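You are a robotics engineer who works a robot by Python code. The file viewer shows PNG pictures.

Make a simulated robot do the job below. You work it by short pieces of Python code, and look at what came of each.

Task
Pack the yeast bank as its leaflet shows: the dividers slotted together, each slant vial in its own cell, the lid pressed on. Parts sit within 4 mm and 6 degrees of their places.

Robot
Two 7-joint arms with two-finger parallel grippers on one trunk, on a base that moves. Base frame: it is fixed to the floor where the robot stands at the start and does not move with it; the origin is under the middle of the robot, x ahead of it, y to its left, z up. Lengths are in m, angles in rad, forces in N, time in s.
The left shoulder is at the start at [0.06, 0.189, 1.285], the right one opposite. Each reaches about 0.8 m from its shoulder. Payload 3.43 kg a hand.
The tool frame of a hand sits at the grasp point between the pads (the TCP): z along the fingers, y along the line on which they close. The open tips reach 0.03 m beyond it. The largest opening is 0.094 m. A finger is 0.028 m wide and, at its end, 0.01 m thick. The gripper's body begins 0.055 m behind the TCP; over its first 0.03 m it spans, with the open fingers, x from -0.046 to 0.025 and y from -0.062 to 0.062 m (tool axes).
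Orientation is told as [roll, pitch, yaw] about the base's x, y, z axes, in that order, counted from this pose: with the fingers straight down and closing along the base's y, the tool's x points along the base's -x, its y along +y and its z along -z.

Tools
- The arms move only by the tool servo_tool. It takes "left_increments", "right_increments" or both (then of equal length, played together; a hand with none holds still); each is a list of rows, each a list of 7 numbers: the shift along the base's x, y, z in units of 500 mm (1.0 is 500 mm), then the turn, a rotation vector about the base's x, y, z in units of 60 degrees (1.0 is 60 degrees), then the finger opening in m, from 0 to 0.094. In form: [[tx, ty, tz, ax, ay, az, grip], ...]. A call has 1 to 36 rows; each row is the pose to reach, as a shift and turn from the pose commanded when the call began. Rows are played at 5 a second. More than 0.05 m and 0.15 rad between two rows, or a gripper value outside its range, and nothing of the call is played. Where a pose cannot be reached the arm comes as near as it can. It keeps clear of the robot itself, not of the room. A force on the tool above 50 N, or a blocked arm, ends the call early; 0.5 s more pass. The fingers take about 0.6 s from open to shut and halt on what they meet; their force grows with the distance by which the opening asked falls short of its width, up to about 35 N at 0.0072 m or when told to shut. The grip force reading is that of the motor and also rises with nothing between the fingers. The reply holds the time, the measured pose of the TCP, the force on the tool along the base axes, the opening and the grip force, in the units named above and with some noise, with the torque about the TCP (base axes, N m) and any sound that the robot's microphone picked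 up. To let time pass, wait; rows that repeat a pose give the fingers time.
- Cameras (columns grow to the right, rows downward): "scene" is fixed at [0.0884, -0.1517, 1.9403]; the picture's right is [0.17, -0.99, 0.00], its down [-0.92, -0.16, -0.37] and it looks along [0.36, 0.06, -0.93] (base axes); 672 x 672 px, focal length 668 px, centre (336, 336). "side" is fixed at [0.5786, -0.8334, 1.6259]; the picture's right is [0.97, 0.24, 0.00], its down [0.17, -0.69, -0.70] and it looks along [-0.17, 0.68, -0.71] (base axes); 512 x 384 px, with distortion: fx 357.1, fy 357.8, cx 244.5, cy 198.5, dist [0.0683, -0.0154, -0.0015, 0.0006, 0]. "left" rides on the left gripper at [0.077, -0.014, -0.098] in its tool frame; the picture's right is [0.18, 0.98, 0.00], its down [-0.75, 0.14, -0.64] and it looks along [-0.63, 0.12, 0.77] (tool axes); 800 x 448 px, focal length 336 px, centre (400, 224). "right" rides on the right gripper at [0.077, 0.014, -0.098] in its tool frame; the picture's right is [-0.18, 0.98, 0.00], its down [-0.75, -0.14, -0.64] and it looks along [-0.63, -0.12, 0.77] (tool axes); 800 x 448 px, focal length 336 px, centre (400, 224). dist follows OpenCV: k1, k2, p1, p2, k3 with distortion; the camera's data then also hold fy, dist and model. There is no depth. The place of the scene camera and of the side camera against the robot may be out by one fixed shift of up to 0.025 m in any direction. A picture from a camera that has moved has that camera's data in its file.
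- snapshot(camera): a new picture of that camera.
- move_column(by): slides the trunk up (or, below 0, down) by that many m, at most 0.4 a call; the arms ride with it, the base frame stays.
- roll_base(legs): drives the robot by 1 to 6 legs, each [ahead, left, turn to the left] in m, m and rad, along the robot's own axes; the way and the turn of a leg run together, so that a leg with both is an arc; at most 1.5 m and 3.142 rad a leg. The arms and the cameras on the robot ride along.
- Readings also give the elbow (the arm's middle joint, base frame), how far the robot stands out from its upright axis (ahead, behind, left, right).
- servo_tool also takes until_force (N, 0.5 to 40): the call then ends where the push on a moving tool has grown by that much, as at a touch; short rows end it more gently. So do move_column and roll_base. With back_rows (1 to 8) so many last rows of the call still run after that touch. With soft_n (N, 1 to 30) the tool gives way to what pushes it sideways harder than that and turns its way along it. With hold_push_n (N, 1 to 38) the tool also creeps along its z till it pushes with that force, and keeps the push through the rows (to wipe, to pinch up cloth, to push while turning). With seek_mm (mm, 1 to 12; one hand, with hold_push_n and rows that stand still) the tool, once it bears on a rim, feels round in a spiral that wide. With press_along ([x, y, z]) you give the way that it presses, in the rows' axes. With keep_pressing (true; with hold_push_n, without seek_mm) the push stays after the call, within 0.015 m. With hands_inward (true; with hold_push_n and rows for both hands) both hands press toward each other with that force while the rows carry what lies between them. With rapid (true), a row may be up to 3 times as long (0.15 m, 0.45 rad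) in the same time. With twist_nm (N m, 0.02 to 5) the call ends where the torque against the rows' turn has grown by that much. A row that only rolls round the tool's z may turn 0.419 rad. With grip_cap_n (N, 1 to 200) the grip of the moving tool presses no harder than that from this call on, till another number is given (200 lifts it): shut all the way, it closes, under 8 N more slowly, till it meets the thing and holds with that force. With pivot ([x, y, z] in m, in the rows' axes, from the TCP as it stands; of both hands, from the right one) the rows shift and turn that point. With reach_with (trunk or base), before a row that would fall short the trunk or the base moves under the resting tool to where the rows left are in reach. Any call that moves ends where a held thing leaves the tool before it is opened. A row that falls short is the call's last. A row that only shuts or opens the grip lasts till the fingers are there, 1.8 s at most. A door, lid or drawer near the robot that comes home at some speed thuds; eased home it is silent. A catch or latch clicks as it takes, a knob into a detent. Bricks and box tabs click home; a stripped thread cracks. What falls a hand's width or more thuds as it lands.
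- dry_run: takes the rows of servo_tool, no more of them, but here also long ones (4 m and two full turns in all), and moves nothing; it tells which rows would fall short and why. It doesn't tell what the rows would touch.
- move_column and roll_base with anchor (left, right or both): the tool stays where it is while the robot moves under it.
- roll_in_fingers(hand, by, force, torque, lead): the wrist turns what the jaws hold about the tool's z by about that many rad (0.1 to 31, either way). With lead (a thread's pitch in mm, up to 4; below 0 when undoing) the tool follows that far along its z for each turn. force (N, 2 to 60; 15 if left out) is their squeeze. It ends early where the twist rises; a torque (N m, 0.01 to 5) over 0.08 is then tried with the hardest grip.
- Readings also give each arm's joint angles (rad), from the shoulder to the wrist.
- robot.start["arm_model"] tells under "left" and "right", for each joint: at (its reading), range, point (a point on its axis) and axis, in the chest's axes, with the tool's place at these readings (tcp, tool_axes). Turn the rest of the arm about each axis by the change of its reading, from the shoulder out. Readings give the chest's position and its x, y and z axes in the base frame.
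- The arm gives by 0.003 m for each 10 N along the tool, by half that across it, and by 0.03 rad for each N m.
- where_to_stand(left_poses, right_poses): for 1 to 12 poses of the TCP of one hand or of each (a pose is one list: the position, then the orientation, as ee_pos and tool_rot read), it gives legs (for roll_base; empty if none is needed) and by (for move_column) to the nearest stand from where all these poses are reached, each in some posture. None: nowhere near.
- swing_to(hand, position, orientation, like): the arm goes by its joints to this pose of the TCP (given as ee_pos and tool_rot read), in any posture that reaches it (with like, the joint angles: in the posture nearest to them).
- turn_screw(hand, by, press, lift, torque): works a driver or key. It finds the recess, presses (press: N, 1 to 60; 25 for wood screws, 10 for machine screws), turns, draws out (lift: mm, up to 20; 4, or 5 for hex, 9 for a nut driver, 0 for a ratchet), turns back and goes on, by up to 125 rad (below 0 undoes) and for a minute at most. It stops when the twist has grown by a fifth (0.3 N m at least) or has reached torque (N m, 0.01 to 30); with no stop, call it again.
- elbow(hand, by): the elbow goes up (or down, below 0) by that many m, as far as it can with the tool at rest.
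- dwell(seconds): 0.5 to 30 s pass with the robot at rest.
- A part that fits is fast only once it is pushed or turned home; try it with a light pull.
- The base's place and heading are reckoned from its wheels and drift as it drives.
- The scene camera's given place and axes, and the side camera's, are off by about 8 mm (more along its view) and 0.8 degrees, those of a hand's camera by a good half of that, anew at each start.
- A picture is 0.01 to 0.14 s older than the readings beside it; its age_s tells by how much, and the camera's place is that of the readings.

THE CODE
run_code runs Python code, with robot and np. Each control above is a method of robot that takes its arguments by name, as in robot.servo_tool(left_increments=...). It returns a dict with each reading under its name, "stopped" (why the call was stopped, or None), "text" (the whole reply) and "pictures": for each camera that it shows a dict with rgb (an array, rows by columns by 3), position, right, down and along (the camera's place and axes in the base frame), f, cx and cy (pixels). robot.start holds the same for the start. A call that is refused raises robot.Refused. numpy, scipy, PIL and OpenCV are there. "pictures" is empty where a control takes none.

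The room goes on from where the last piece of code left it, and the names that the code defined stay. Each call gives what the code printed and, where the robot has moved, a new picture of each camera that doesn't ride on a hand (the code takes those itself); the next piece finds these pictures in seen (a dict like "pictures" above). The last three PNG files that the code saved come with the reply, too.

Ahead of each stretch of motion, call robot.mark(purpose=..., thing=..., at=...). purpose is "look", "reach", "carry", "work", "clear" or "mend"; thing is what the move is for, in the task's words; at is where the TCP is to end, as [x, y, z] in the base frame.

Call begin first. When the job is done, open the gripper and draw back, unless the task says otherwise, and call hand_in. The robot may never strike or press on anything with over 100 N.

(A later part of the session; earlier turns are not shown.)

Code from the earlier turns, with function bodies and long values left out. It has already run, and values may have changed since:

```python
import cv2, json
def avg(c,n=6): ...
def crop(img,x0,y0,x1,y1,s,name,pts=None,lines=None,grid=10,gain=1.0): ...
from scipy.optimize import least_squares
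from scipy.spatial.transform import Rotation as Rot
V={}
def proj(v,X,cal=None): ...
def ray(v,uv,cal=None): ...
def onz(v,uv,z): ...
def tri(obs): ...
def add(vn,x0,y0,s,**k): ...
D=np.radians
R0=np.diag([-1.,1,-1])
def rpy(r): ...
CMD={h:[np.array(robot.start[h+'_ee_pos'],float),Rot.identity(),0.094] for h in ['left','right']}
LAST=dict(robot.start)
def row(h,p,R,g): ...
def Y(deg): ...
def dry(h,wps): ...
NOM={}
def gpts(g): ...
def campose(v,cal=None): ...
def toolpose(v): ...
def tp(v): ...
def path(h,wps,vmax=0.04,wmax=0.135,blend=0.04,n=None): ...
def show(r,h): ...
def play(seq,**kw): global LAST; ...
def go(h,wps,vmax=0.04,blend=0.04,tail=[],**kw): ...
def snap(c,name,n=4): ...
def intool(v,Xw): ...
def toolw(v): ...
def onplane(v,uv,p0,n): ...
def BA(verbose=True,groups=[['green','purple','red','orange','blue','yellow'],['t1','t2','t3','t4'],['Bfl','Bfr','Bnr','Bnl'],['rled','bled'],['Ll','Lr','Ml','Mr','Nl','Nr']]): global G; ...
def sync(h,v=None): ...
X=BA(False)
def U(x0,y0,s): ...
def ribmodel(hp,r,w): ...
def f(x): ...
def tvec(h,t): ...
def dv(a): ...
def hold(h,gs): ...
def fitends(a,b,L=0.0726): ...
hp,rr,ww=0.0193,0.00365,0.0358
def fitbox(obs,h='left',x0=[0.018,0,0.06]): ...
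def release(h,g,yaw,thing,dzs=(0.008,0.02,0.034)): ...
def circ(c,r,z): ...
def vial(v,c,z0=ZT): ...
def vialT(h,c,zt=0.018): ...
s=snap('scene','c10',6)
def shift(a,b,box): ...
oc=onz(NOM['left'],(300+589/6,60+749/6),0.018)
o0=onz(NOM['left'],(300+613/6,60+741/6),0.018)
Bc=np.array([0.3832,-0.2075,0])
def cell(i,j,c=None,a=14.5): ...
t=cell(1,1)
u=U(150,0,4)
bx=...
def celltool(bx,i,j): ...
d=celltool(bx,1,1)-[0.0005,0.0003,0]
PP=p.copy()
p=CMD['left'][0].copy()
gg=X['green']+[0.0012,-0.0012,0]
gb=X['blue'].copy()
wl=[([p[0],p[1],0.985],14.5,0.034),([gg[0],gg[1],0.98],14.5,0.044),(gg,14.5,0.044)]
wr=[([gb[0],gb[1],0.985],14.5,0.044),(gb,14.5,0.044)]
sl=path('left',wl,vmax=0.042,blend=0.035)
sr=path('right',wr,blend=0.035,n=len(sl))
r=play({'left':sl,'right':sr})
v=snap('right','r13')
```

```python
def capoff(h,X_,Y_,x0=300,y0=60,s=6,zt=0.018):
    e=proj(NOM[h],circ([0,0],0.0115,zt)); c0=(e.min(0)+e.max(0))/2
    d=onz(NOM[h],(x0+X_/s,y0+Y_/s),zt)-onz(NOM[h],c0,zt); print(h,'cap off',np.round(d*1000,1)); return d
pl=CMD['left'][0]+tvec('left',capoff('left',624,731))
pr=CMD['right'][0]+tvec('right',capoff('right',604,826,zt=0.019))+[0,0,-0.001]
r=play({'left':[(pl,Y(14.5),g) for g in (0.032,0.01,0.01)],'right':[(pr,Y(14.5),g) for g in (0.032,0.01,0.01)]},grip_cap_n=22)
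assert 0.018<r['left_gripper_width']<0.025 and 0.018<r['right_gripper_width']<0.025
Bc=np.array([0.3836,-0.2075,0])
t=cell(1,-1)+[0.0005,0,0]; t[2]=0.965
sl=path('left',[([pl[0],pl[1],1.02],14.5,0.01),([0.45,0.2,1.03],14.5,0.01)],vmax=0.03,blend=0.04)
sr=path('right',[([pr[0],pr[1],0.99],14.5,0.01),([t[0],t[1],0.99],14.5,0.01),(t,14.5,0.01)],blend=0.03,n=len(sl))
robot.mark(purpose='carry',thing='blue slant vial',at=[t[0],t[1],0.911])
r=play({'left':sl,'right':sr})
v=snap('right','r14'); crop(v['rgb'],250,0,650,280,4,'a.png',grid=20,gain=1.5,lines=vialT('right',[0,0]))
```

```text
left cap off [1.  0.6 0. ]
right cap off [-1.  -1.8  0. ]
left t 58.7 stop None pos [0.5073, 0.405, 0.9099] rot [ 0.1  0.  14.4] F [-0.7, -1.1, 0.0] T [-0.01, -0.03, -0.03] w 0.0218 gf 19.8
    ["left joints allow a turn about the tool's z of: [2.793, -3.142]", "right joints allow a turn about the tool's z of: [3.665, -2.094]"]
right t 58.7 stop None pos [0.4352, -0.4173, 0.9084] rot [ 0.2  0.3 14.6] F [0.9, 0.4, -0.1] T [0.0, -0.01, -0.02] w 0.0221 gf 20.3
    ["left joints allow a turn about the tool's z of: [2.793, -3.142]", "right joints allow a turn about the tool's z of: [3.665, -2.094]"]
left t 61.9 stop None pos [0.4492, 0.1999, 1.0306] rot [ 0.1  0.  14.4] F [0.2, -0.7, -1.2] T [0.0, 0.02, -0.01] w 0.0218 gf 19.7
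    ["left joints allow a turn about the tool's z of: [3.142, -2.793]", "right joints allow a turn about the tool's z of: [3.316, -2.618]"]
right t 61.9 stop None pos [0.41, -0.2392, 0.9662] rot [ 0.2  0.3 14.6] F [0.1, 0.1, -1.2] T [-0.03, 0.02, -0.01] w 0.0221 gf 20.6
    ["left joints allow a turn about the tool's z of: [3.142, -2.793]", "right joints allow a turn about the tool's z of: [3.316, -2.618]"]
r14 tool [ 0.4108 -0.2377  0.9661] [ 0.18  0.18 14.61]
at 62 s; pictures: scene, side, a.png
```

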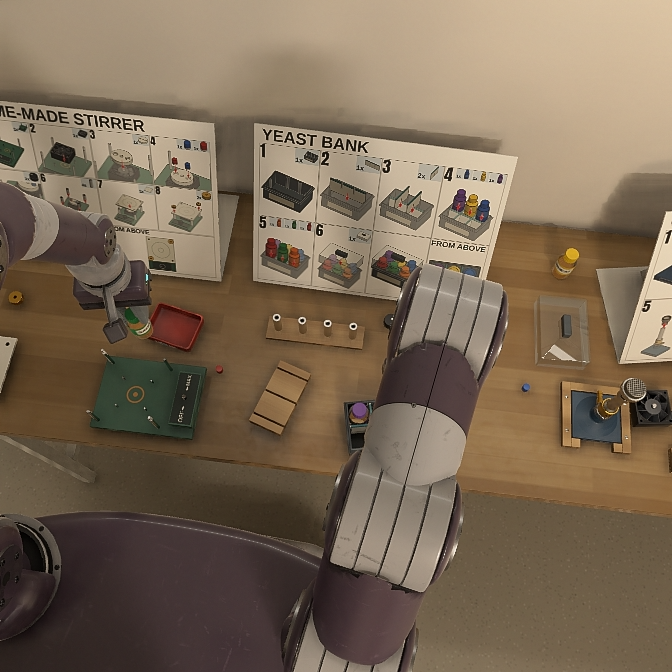

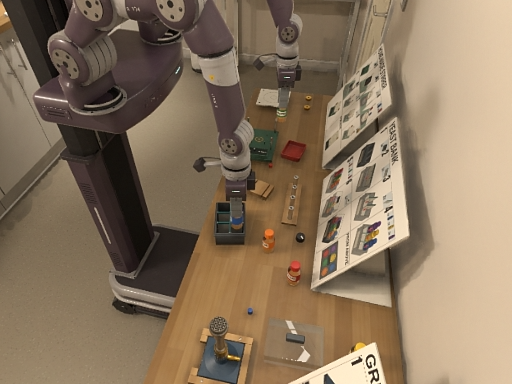

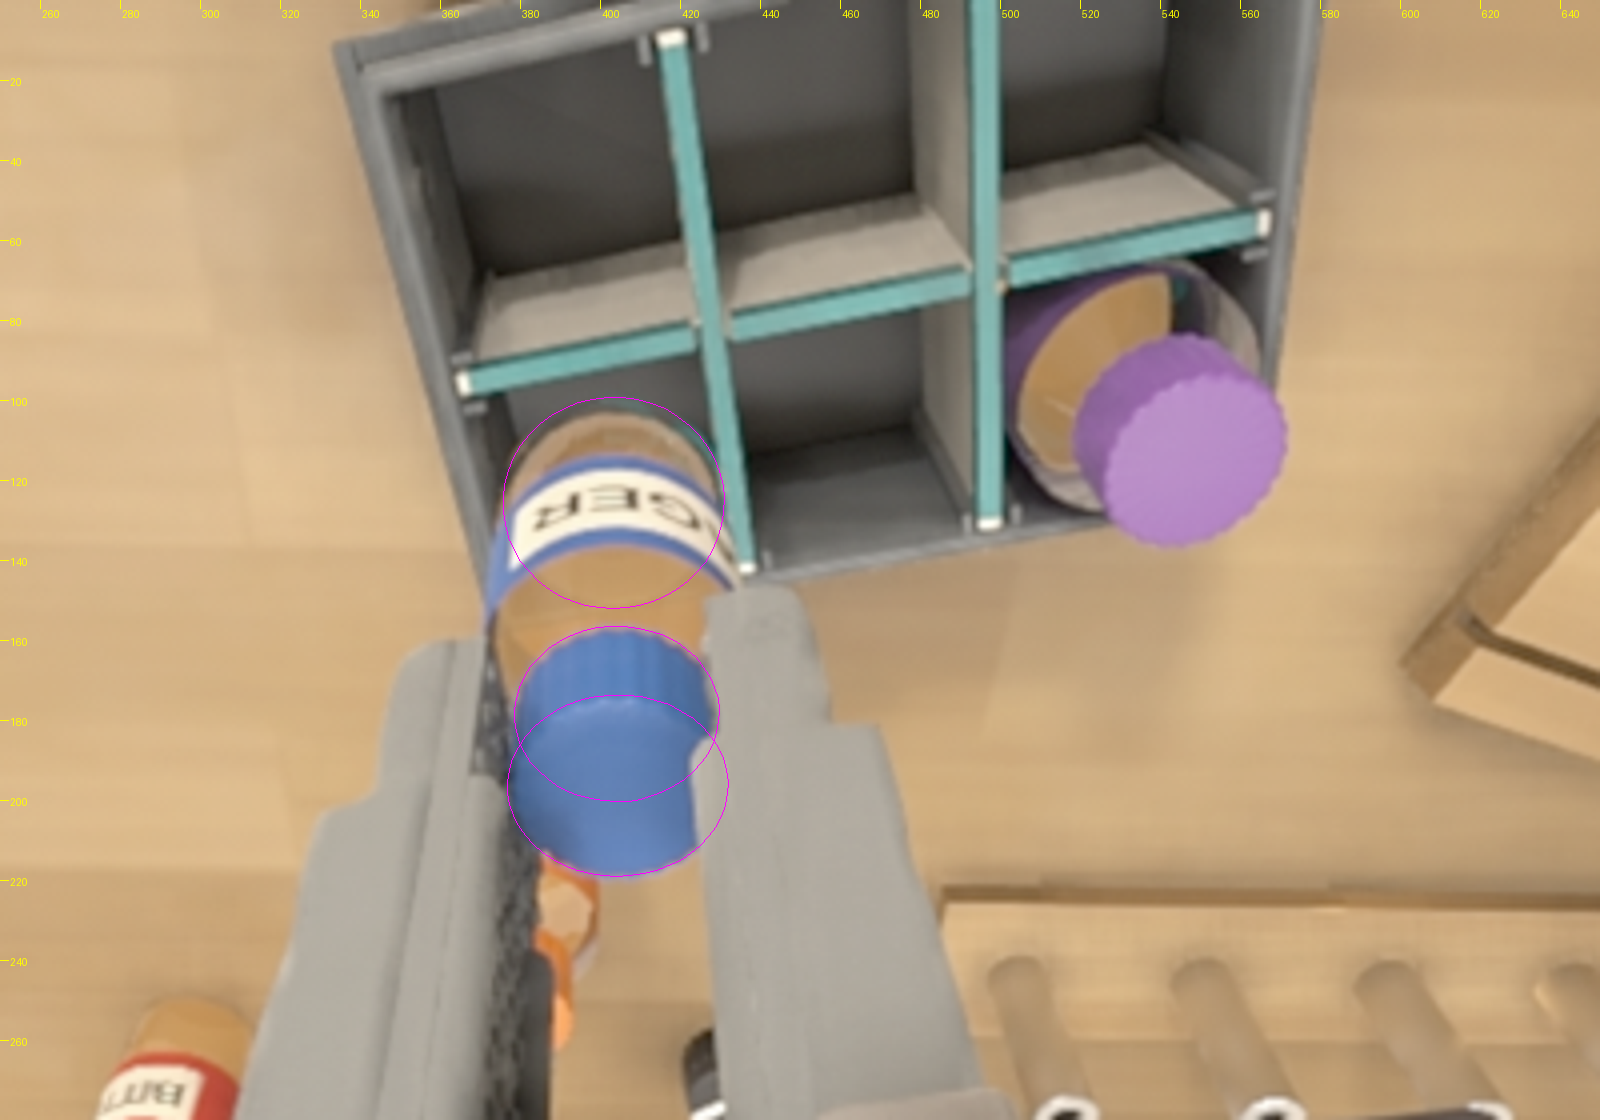

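```python
u=U(250,0,4)
bx=fitbox([((ww,-hp-rr),u(643,50)),((ww,-hp+rr),u(702,37)),((rr,-hp-ww),u(461,359)),((-rr,-hp-ww),u(475,408)),((rr,hp+ww),u(1262,195)),((-rr,hp+ww),u(1255,252)),((-ww,hp-rr),u(967,521)),((-ww,hp+rr),u(1015,514)),((-ww,-hp+rr),u(767,559))],h='right',x0=[0.018,0.04,0.09])
d=celltool(bx,1,-1); print(d*1000); d[2]=0
assert np.linalg.norm(d)<0.004
p=CMD['right'][0]+tvec('right',d*0.9)
r=go('right',[(p+[0,0,-0.004],14.5,0.01),(p+[0,0,-0.059],14.5,0.01)],vmax=0.005,blend=0.002,until_force=4)
v=snap('right','r15'); crop(v['rgb'],250,0,650,280,4,'a.png',grid=20,gain=1.5,lines=vialT('right',[0,0]))
PBl=p.copy(); print(p)
```

```text
box in tool [ 17.64  36.87 101.07] [ 0.09  0.29 -0.35] [ 0.1  0.  -0.2 -0.   0.2 -0.2 -0.1  0.  -0.2 -0.1  0.   0.   0.1  0.4
  0.1 -0.   0.  -0.1  0.1  0.3]
[ -1.99303957  -1.60782063 101.10139649]
right t 65.2 stop stopped in row 14 (right hand): the force on the tool changed by as much as was asked; the commanded pose now lies on the row's line, as far along as the tool got pos [0.4119, -0.2406, 0.912] rot [ 0.2  0.3 14.6] F [-0.6, -0.2, 0.0] T [0.02, 0.0, -0.01] w 0.0221 gf 20.0
    ["right joints allow a turn about the tool's z of: [3.316, -2.618]", "stopped in row 14 (right hand): the force on the tool changed by as much as was asked; the commanded pose now lies on the row's line, as far along as the tool got"]
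r15 tool [ 0.4145 -0.2404  0.9124] [ 0.17  0.08 14.59]
[ 0.41464564 -0.24096496  0.965     ]
at 65 s; pictures: scene, side, a.png
```

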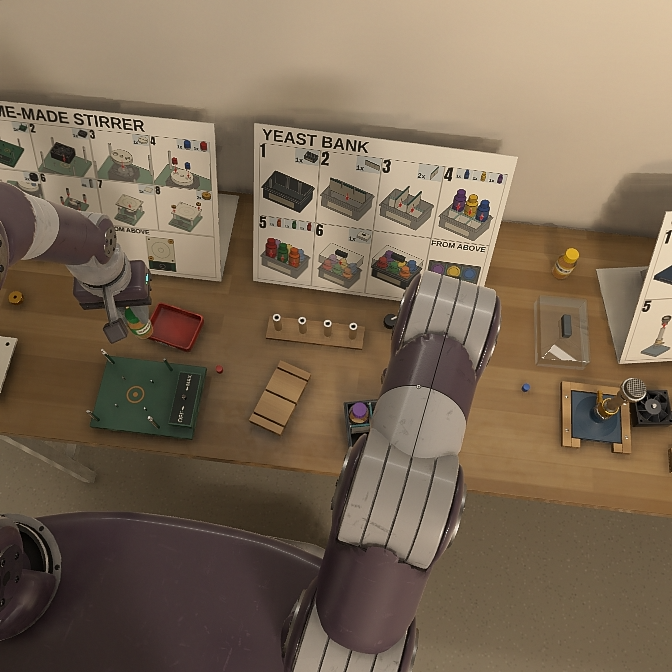

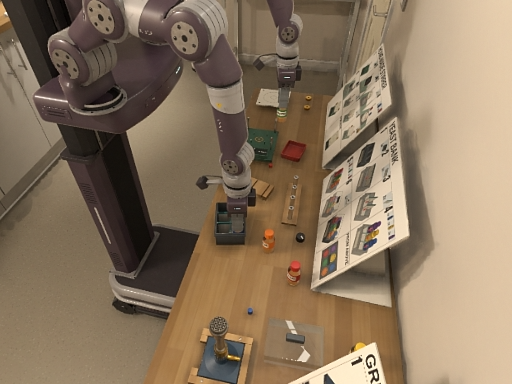

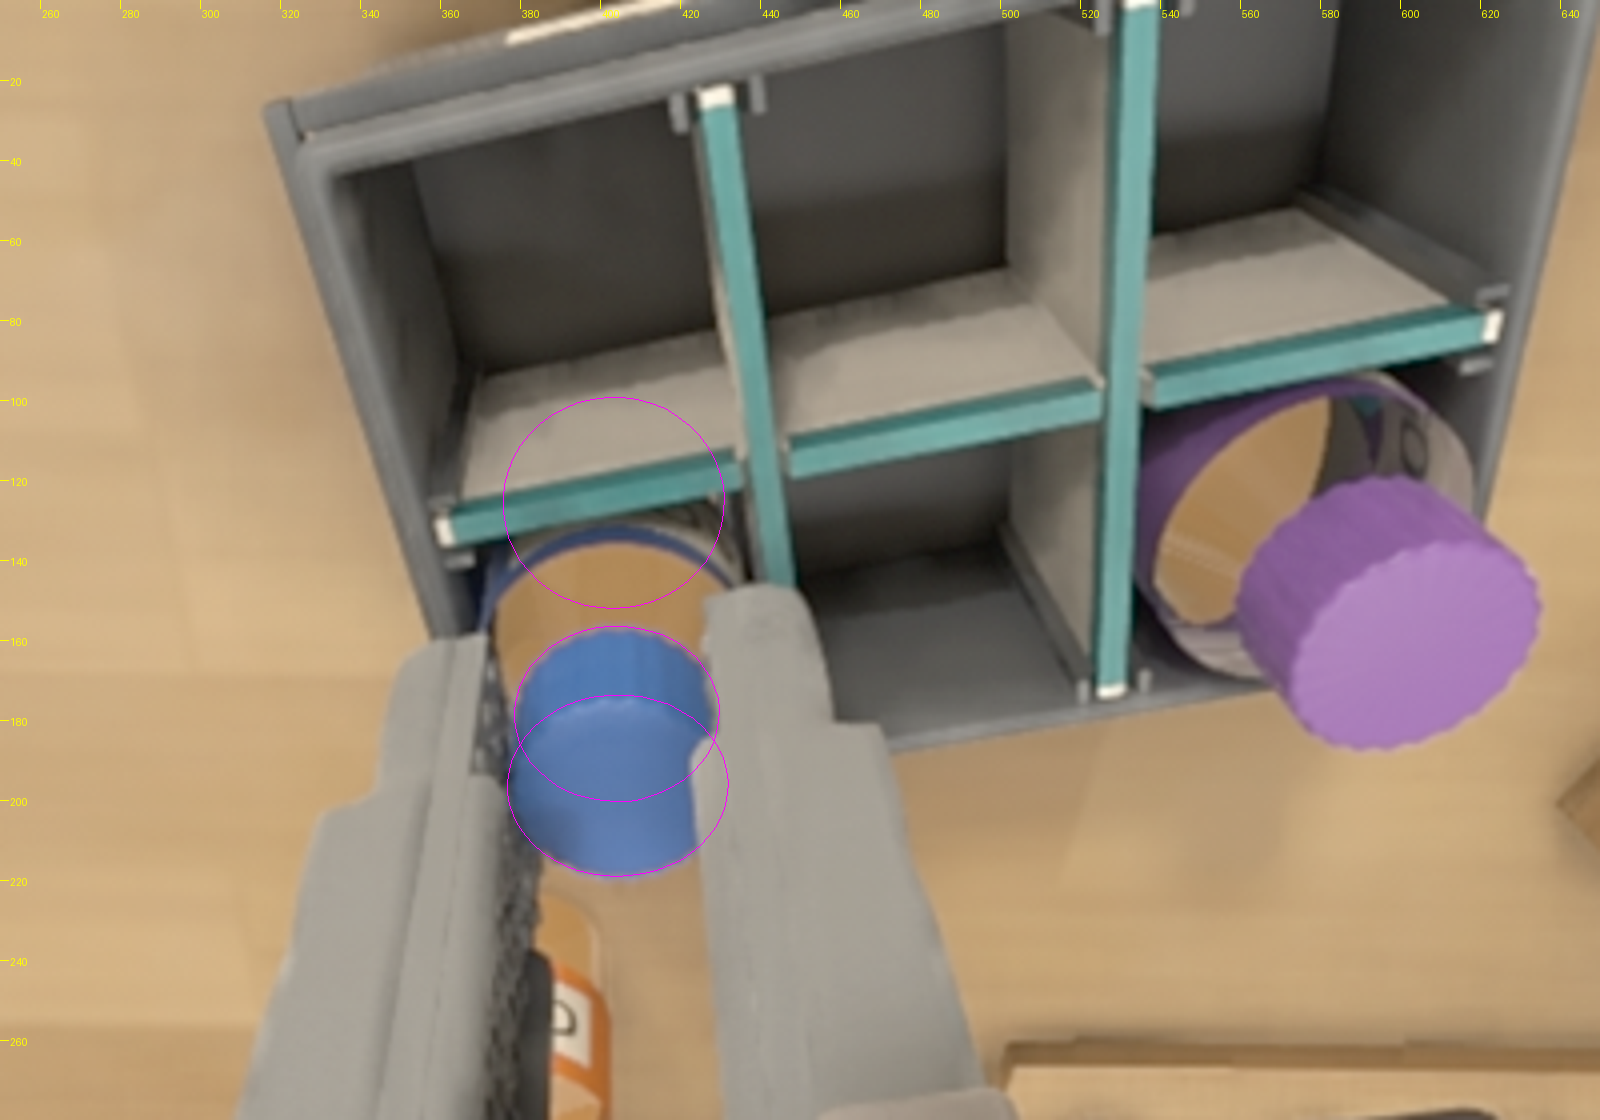

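```python
CMD['right'][0]=np.array([PBl[0],PBl[1],0.912])
release('right',0.036,14.5,'blue slant vial',dzs=(0.008,0.025,0.05,0.075,0.092,0.1))
def drystand(h,b,wps):
    Rb=Y(b[2]); dry(h,[(Rb.inv().apply(np.array(p)-[b[0],b[1],0]),y-b[2]) for p,y in wps])
def cz(c,z): return np.array([c[0],c[1],z])
for b in [(0.055,-0.32,35),(0.07,-0.33,30)]:
    print(b)
    drystand('right',b,[((0.55,-0.46,1.0),-30),((0.66,-0.49,0.98),-75.5),(cz(X['yellow'],0.98),-75.5),(cz(X['yellow'],0.905),-75.5),(cz(X['yellow'],1.0),-75.5),((0.55,-0.45,1.01),-75.5),(cz(cell(1,0),1.0),-75.5),(cz(cell(1,0),0.905),-75.5),(cz(cell(1,0),1.0),-75.5),(cz(X['orange'],0.905),14.5),(cz(cell(-1,-1),1.0),14.5),(cz(cell(-1,-1),0.905),14.5),(cz(X['red'],0.905),14.5),(cz(cell(-1,1),0.905),14.5),((0.61,-0.49,0.885),5),(cz(Bc,0.99),104.5),(cz(Bc,0.92),104.5)])
    drystand('left',b,[(cz(cell(-1,0),1.0),104.5),(cz(cell(-1,0),0.905),104.5)])
```

```text
right t 67.2 stop None pos [0.4125, -0.2411, 1.0109] rot [ 0.1  0.1 14.6] F [0.1, -0.3, -0.1] T [0.03, -0.01, 0.0] w 0.0358 gf 0.1
    ["right joints allow a turn about the tool's z of: [3.316, -2.618]"]
(0.055, -0.32, 35)
right every row is in reach
left every row is in reach
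(0.07, -0.33, 30)
right every row is in reach
left every row is in reach
at 67 s; pictures: scene, side
```

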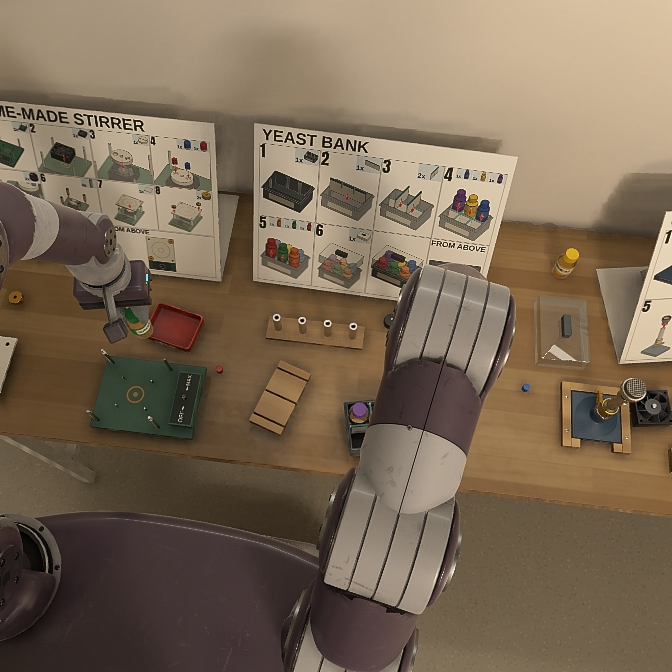

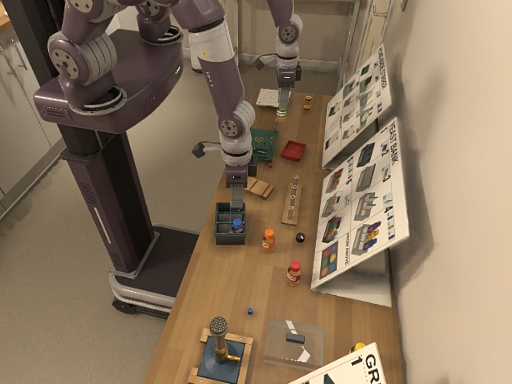

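```python
robot.mark(purpose='reach',thing='yellow slant vial',at=list(cz(X['yellow'],0.908)))
b0=np.array(LAST['robot x, y, heading'])
r=robot.roll_base(legs=[[-0.0353,-0.3332,0.576]]); LAST=r; print(r['text'])
for c in ['scene','side']:
    s=snap(c,c+'16'); print({k:x for k,x in s.items() if k!='rgb'})
v=snap('right','r16'); crop(v['rgb'],0,0,800,448,2,'a.png',grid=50)
v=snap('left','l16'); crop(v['rgb'],0,0,800,448,2,'b.png',grid=50)
```

```text
time_s: 69.5
left_ee_pos: [0.3199, 0.0946, 1.0303]
left_tool_rot: [0.0, -0.001, 0.846]
left_contact_force: [-0.7, -0.2, -0.7]
left_torque: [0.0, 0.0, 0.02]
left_gripper_width: 0.0218
left_finger_force: 20.1
left_joint angles: [0.028, 0.522, 0.579, 1.583, -0.003, 0.456, 0.229]
left_elbow: [0.1977, 0.0053, 1.4643]
right_ee_pos: [0.5349, -0.2923, 1.0122]
right_tool_rot: [0.003, 0.006, 0.846]
right_contact_force: [0.3, 0.6, -0.7]
right_torque: [-0.02, 0.03, 0.02]
right_gripper_width: 0.0358
right_finger_force: 0.1
right_joint angles: [0.147, 0.562, 0.508, 1.768, 0.007, 0.305, -0.407]
right_elbow: [0.4293, -0.3445, 1.4647]
trunk travel left (down, up): [-0.857, 0.133]
robot x, y, heading: [0.0584, -0.3214, 0.59]
stands out: [0.498, 0.237, 0.258, 0.291]
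chest position: [0.0602, -0.3195, 1.2861]
chest axes: [[0.8308, 0.5566, -0.0022], [-0.5566, 0.8308, -0.0013], [0.0011, 0.0024, 1.0]]
{'position': array([ 0.0881, -0.1518,  1.9403]), 'right': array([ 0.1693, -0.9856,  0.    ]), 'down': array([-0.9172, -0.1576, -0.3659]), 'along': array([ 0.3606,  0.062 , -0.9307]), 'f': 668.4, 'cx': 336.0, 'cy': 336.0, 'age_s': 0.048, 'cam': 'scene'}
{'position': array([ 0.5784, -0.8334,  1.6259]), 'right': array([0.9699, 0.2434, 0.    ]), 'down': array([ 0.1738, -0.6925, -0.7002]), 'along': array([-0.1705,  0.6791, -0.714 ]), 'f': 357.1, 'cx': 244.5, 'cy': 198.5, 'fy': 357.8, 'dist': array([ 0.0683, -0.0154, -0.0015,  0.0006,  0.    ]), 'model': 'radial', 'age_s': 0.052, 'cam': 'side'}
r16 tool [ 0.5358 -0.2914  1.0115] [ 0.14  0.12 48.42]
l16 tool [0.319  0.0934 1.0302] [1.000e-02 1.000e-02 4.834e+01]
at 70 s; pictures: scene, side, a.png, b.png
```

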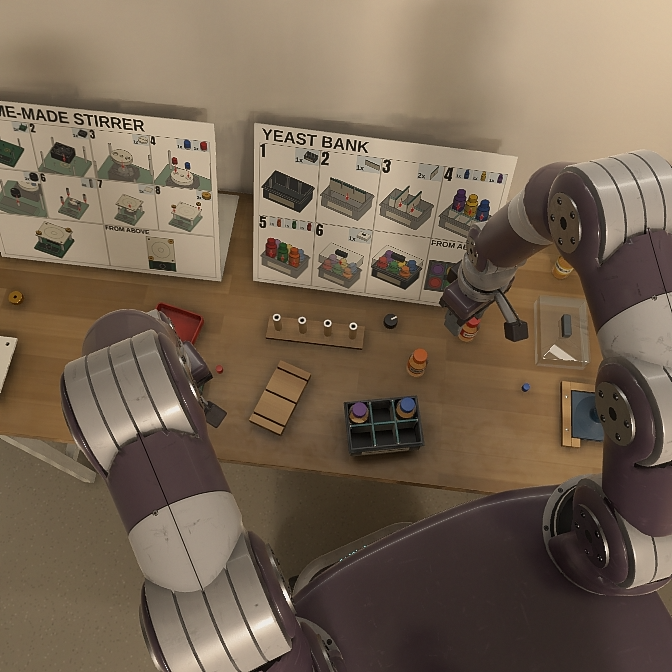

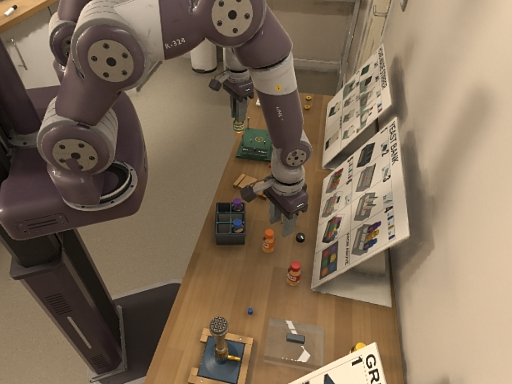

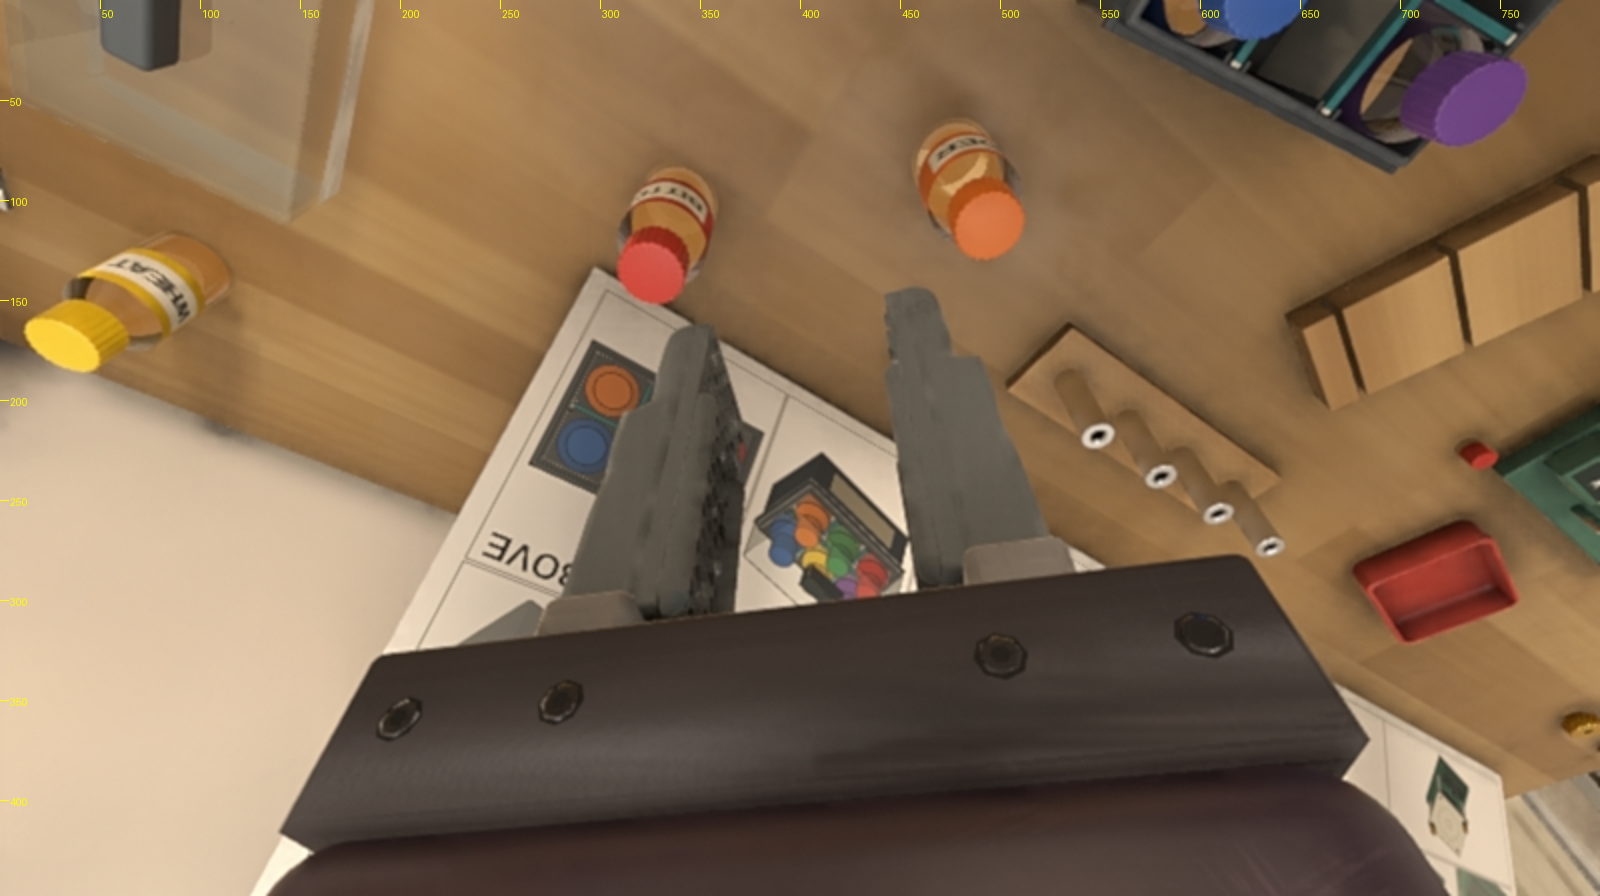

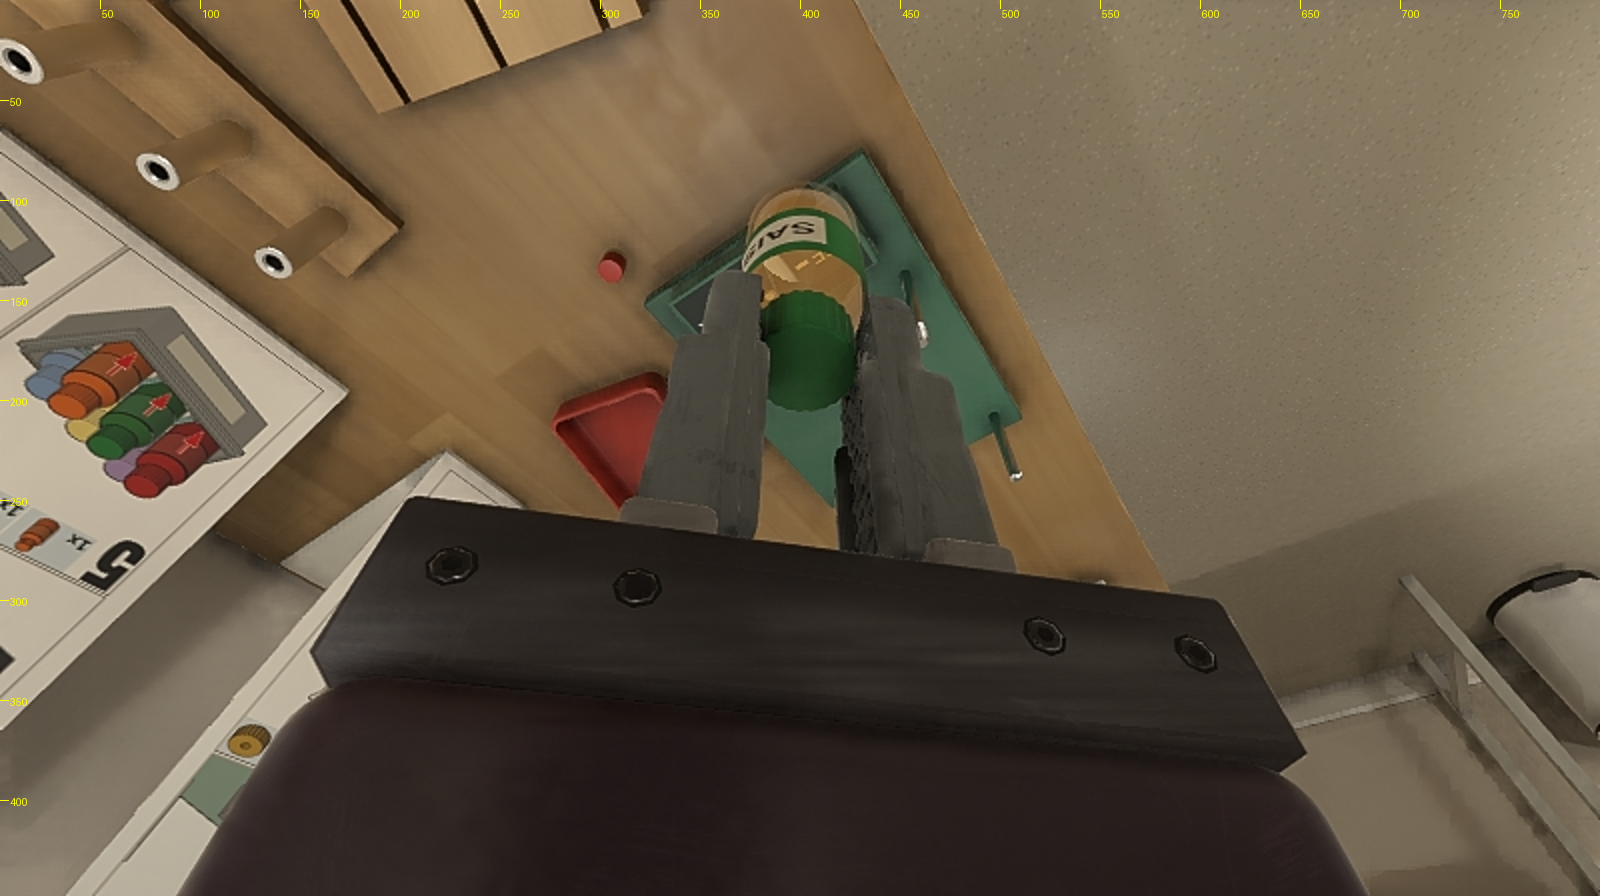

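```python
def pnp(v,obs):
    M=np.array([X[k] for k in obs]); uv=np.array(list(obs.values()))/2
    def f(x):
        vv=dict(v); vv['off']=x; return np.r_[(proj(vv,M)-uv).ravel()/0.4,x/np.array([.005]*3+[.004]*3)]
    s=least_squares(f,np.zeros(6),loss='soft_l1',x_scale='jac'); v['off']=s.x; p,R=toolw(v)
    print(np.round(s.fun[:-6]*0.4,1),np.round(p,4),np.round(Rot.from_matrix(R@R0).as_euler('xyz',degrees=True),2)); return p
pr=pnp(V['r16'],dict(yellow=(62,344),red=(651,275),orange=(989,228),t4=(1098,435),t3=(1161,476),t2=(1218,513),t1=(1270,546),rled=(1484,459),lbr=(595,267)))
pl=pnp(V['l16'],dict(t3=(19,61),t2=(158,171),t1=(273,262),rled=(610,271),slc=(447,451),gc=(644,304)))
b1=np.array(LAST['robot x, y, heading']); Rb=Rot.from_euler('z',b1[2]-b0[2]); print(b0,b1)
NEW={h:[Rb.apply(CMD[h][0]-[b0[0],b0[1],0])+[b1[0],b1[1],0],Rb*CMD[h][1],CMD[h][2]] for h in CMD}
for h in NEW: print(h,NEW[h][0],NEW[h][1].as_euler('xyz',degrees=True))
```

```text
[ 0.1  1.  -0.1 -0.4 -0.1 -0.2  0.4  0.2  0.1  0.   0.1 -0.   0.1  0.2
 -0.8  0.3 -0.1 -0.8] [ 0.5353 -0.3033  1.0115] [ 0.25 -0.15 47.25]
[ 0.2 -0.  -0.2 -0.  -0.1  0.1  0.1  0.9 -0.7 -0.3  0.3 -0.5] [0.3272 0.0874 1.0288] [-3.20e-01 -3.00e-02  4.73e+01]
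[-0.0001 -0.0001  0.002 ] [ 0.0584 -0.3214  0.59  ]
left [0.32191141 0.09476314 1.03      ] [ 0.          0.         48.18991835]
right [ 0.53709715 -0.29175352  1.012     ] [ 0.          0.         48.18991835]
at 70 s; pictures: none, as the robot has not moved
```

```python
DR=Y(1.15)
def row(h,p,R,g):
    p0,Rc,_=CMD[h]
    return list(DR.apply(np.array(p)-p0)/0.5)+list(DR.apply((R*Rc.inv()).as_rotvec())/D(60))+[float(g)]
CMD['right']=[np.array([0.5353,-0.3033,1.012]),Y(47.15),0.036]
CMD['left']=[np.array([0.328,0.0875,1.03]),Y(47.15),0.01]
g=cz(X['yellow'],0.945)
r=go('right',[([0.61,-0.47,1.0],-70,0.044),([g[0],g[1],0.985],-75.5,0.044),(g,-75.5,0.044)],vmax=0.035,blend=[0.06,0.03])
v=snap('right','r17'); crop(v['rgb'],300,40,520,240,6,'a.png',grid=20,lines=vialT('right',[0,0],0.055))
crop(v['rgb'],0,0,800,448,2,'b.png',grid=50)
```

```text
right t 74.3 stop None pos [0.7466, -0.4837, 0.9449] rot [  0.1   0.1 -74.4] F [-0.2, 0.1, -1.0] T [-0.01, -0.01, 0.0] w 0.0452 gf 0.1
    ["right joints allow a turn about the tool's z of: [1.745, -4.189]"]
r17 tool [ 0.7449 -0.482   0.9445] [ 4.000e-02  1.000e-02 -7.447e+01]
at 74 s; pictures: scene, side, a.png, b.png
```

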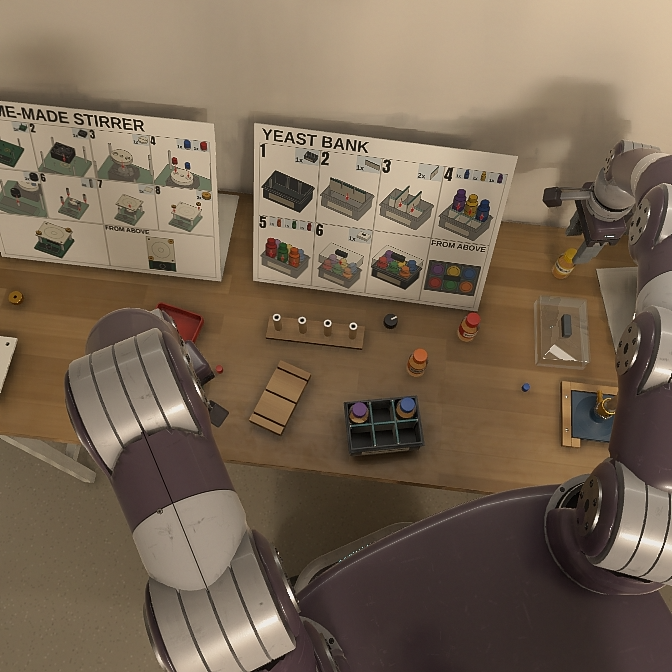

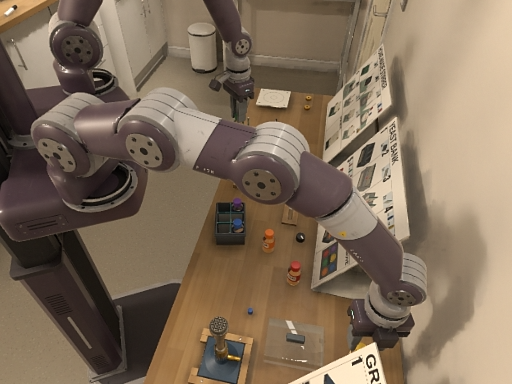

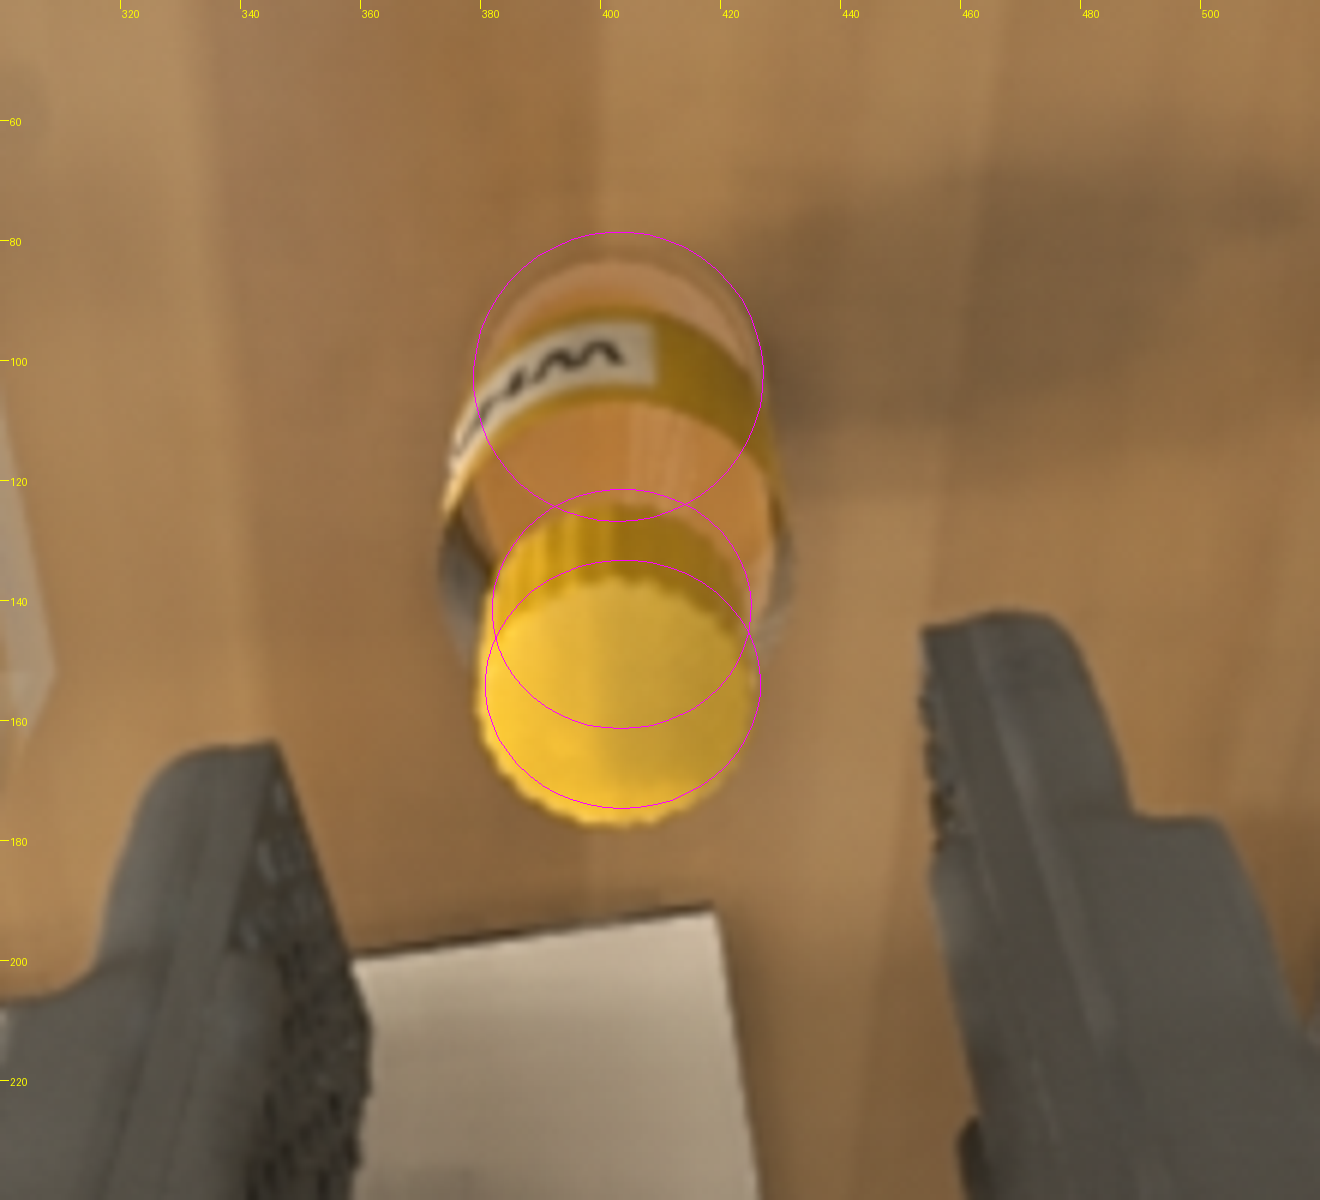

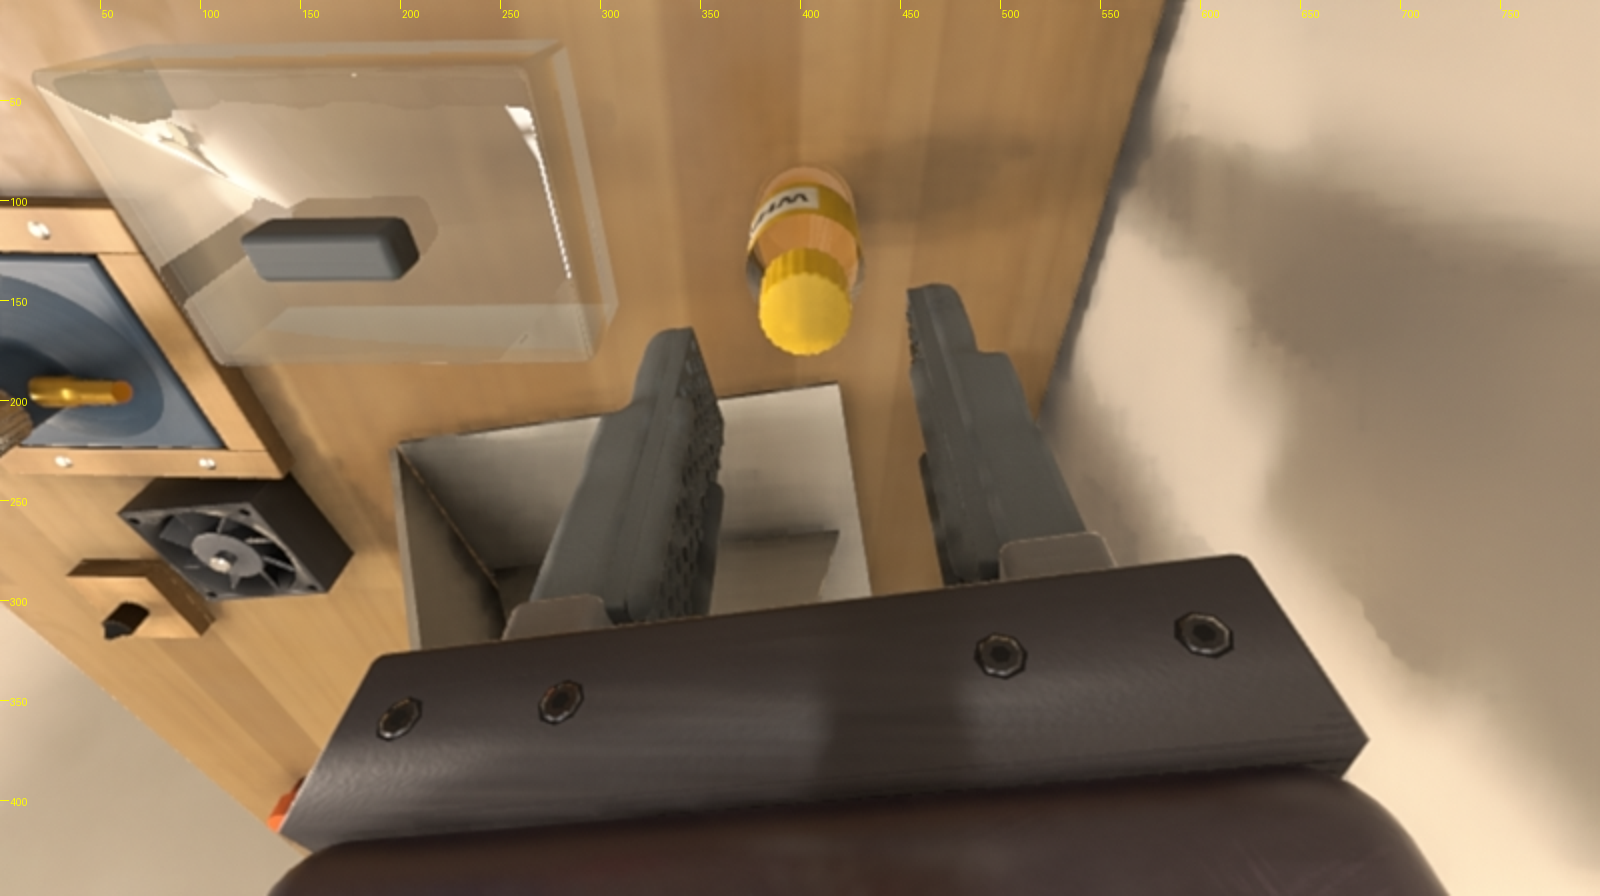

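```python
P17=CMD['right'][0].copy()
p=cz(CMD['right'][0]+tvec('right',capoff('right',615,701,y0=40,zt=0.055)),0.9082)
r=go('right',[(p,-75.5,0.04)],vmax=0.02,tail=[0.032,0.01,0.01],grip_cap_n=22)
assert r['stopped'] is None and 0.018<r['right_gripper_width']<0.025
Bc=np.array([0.3829,-0.207,0])
t=cz(cell(1,0),0.967)
robot.mark(purpose='carry',thing='yellow slant vial',at=[t[0],t[1],0.911])
r=go('right',[(cz(p,1.005),-75.5,0.01),([0.6,-0.45,1.01],-75.5,0.01),(cz(t,1.01),-75.5,0.01),(t,-75.5,0.01)],vmax=0.036,blend=[0.03,0.07,0.015])
v=snap('right','r18'); crop(v['rgb'],220,0,620,280,4,'a.png',grid=20,gain=1.5,lines=vialT('right',[0,0]))
```

```text
right cap off [-1.4 -0.9  0. ]
right t 77.3 stop None pos [0.7427, -0.4853, 0.9071] rot [  0.1   0.2 -74.4] F [0.5, -0.4, 1.5] T [-0.01, -0.05, 0.02] w 0.0216 gf 20.0
    ["right joints allow a turn about the tool's z of: [1.745, -4.189]"]
right t 82.2 stop None pos [0.4014, -0.194, 0.9662] rot [  0.    0.2 -74.4] F [0.1, 0.4, -0.9] T [-0.03, 0.0, -0.04] w 0.0216 gf 20.3
    ["right joints allow a turn about the tool's z of: [0.698, -6.283]"]
r18 tool [ 0.4023 -0.1938  0.9672] [-3.000e-02  1.000e-01 -7.437e+01]
at 82 s; pictures: scene, side, a.png
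```

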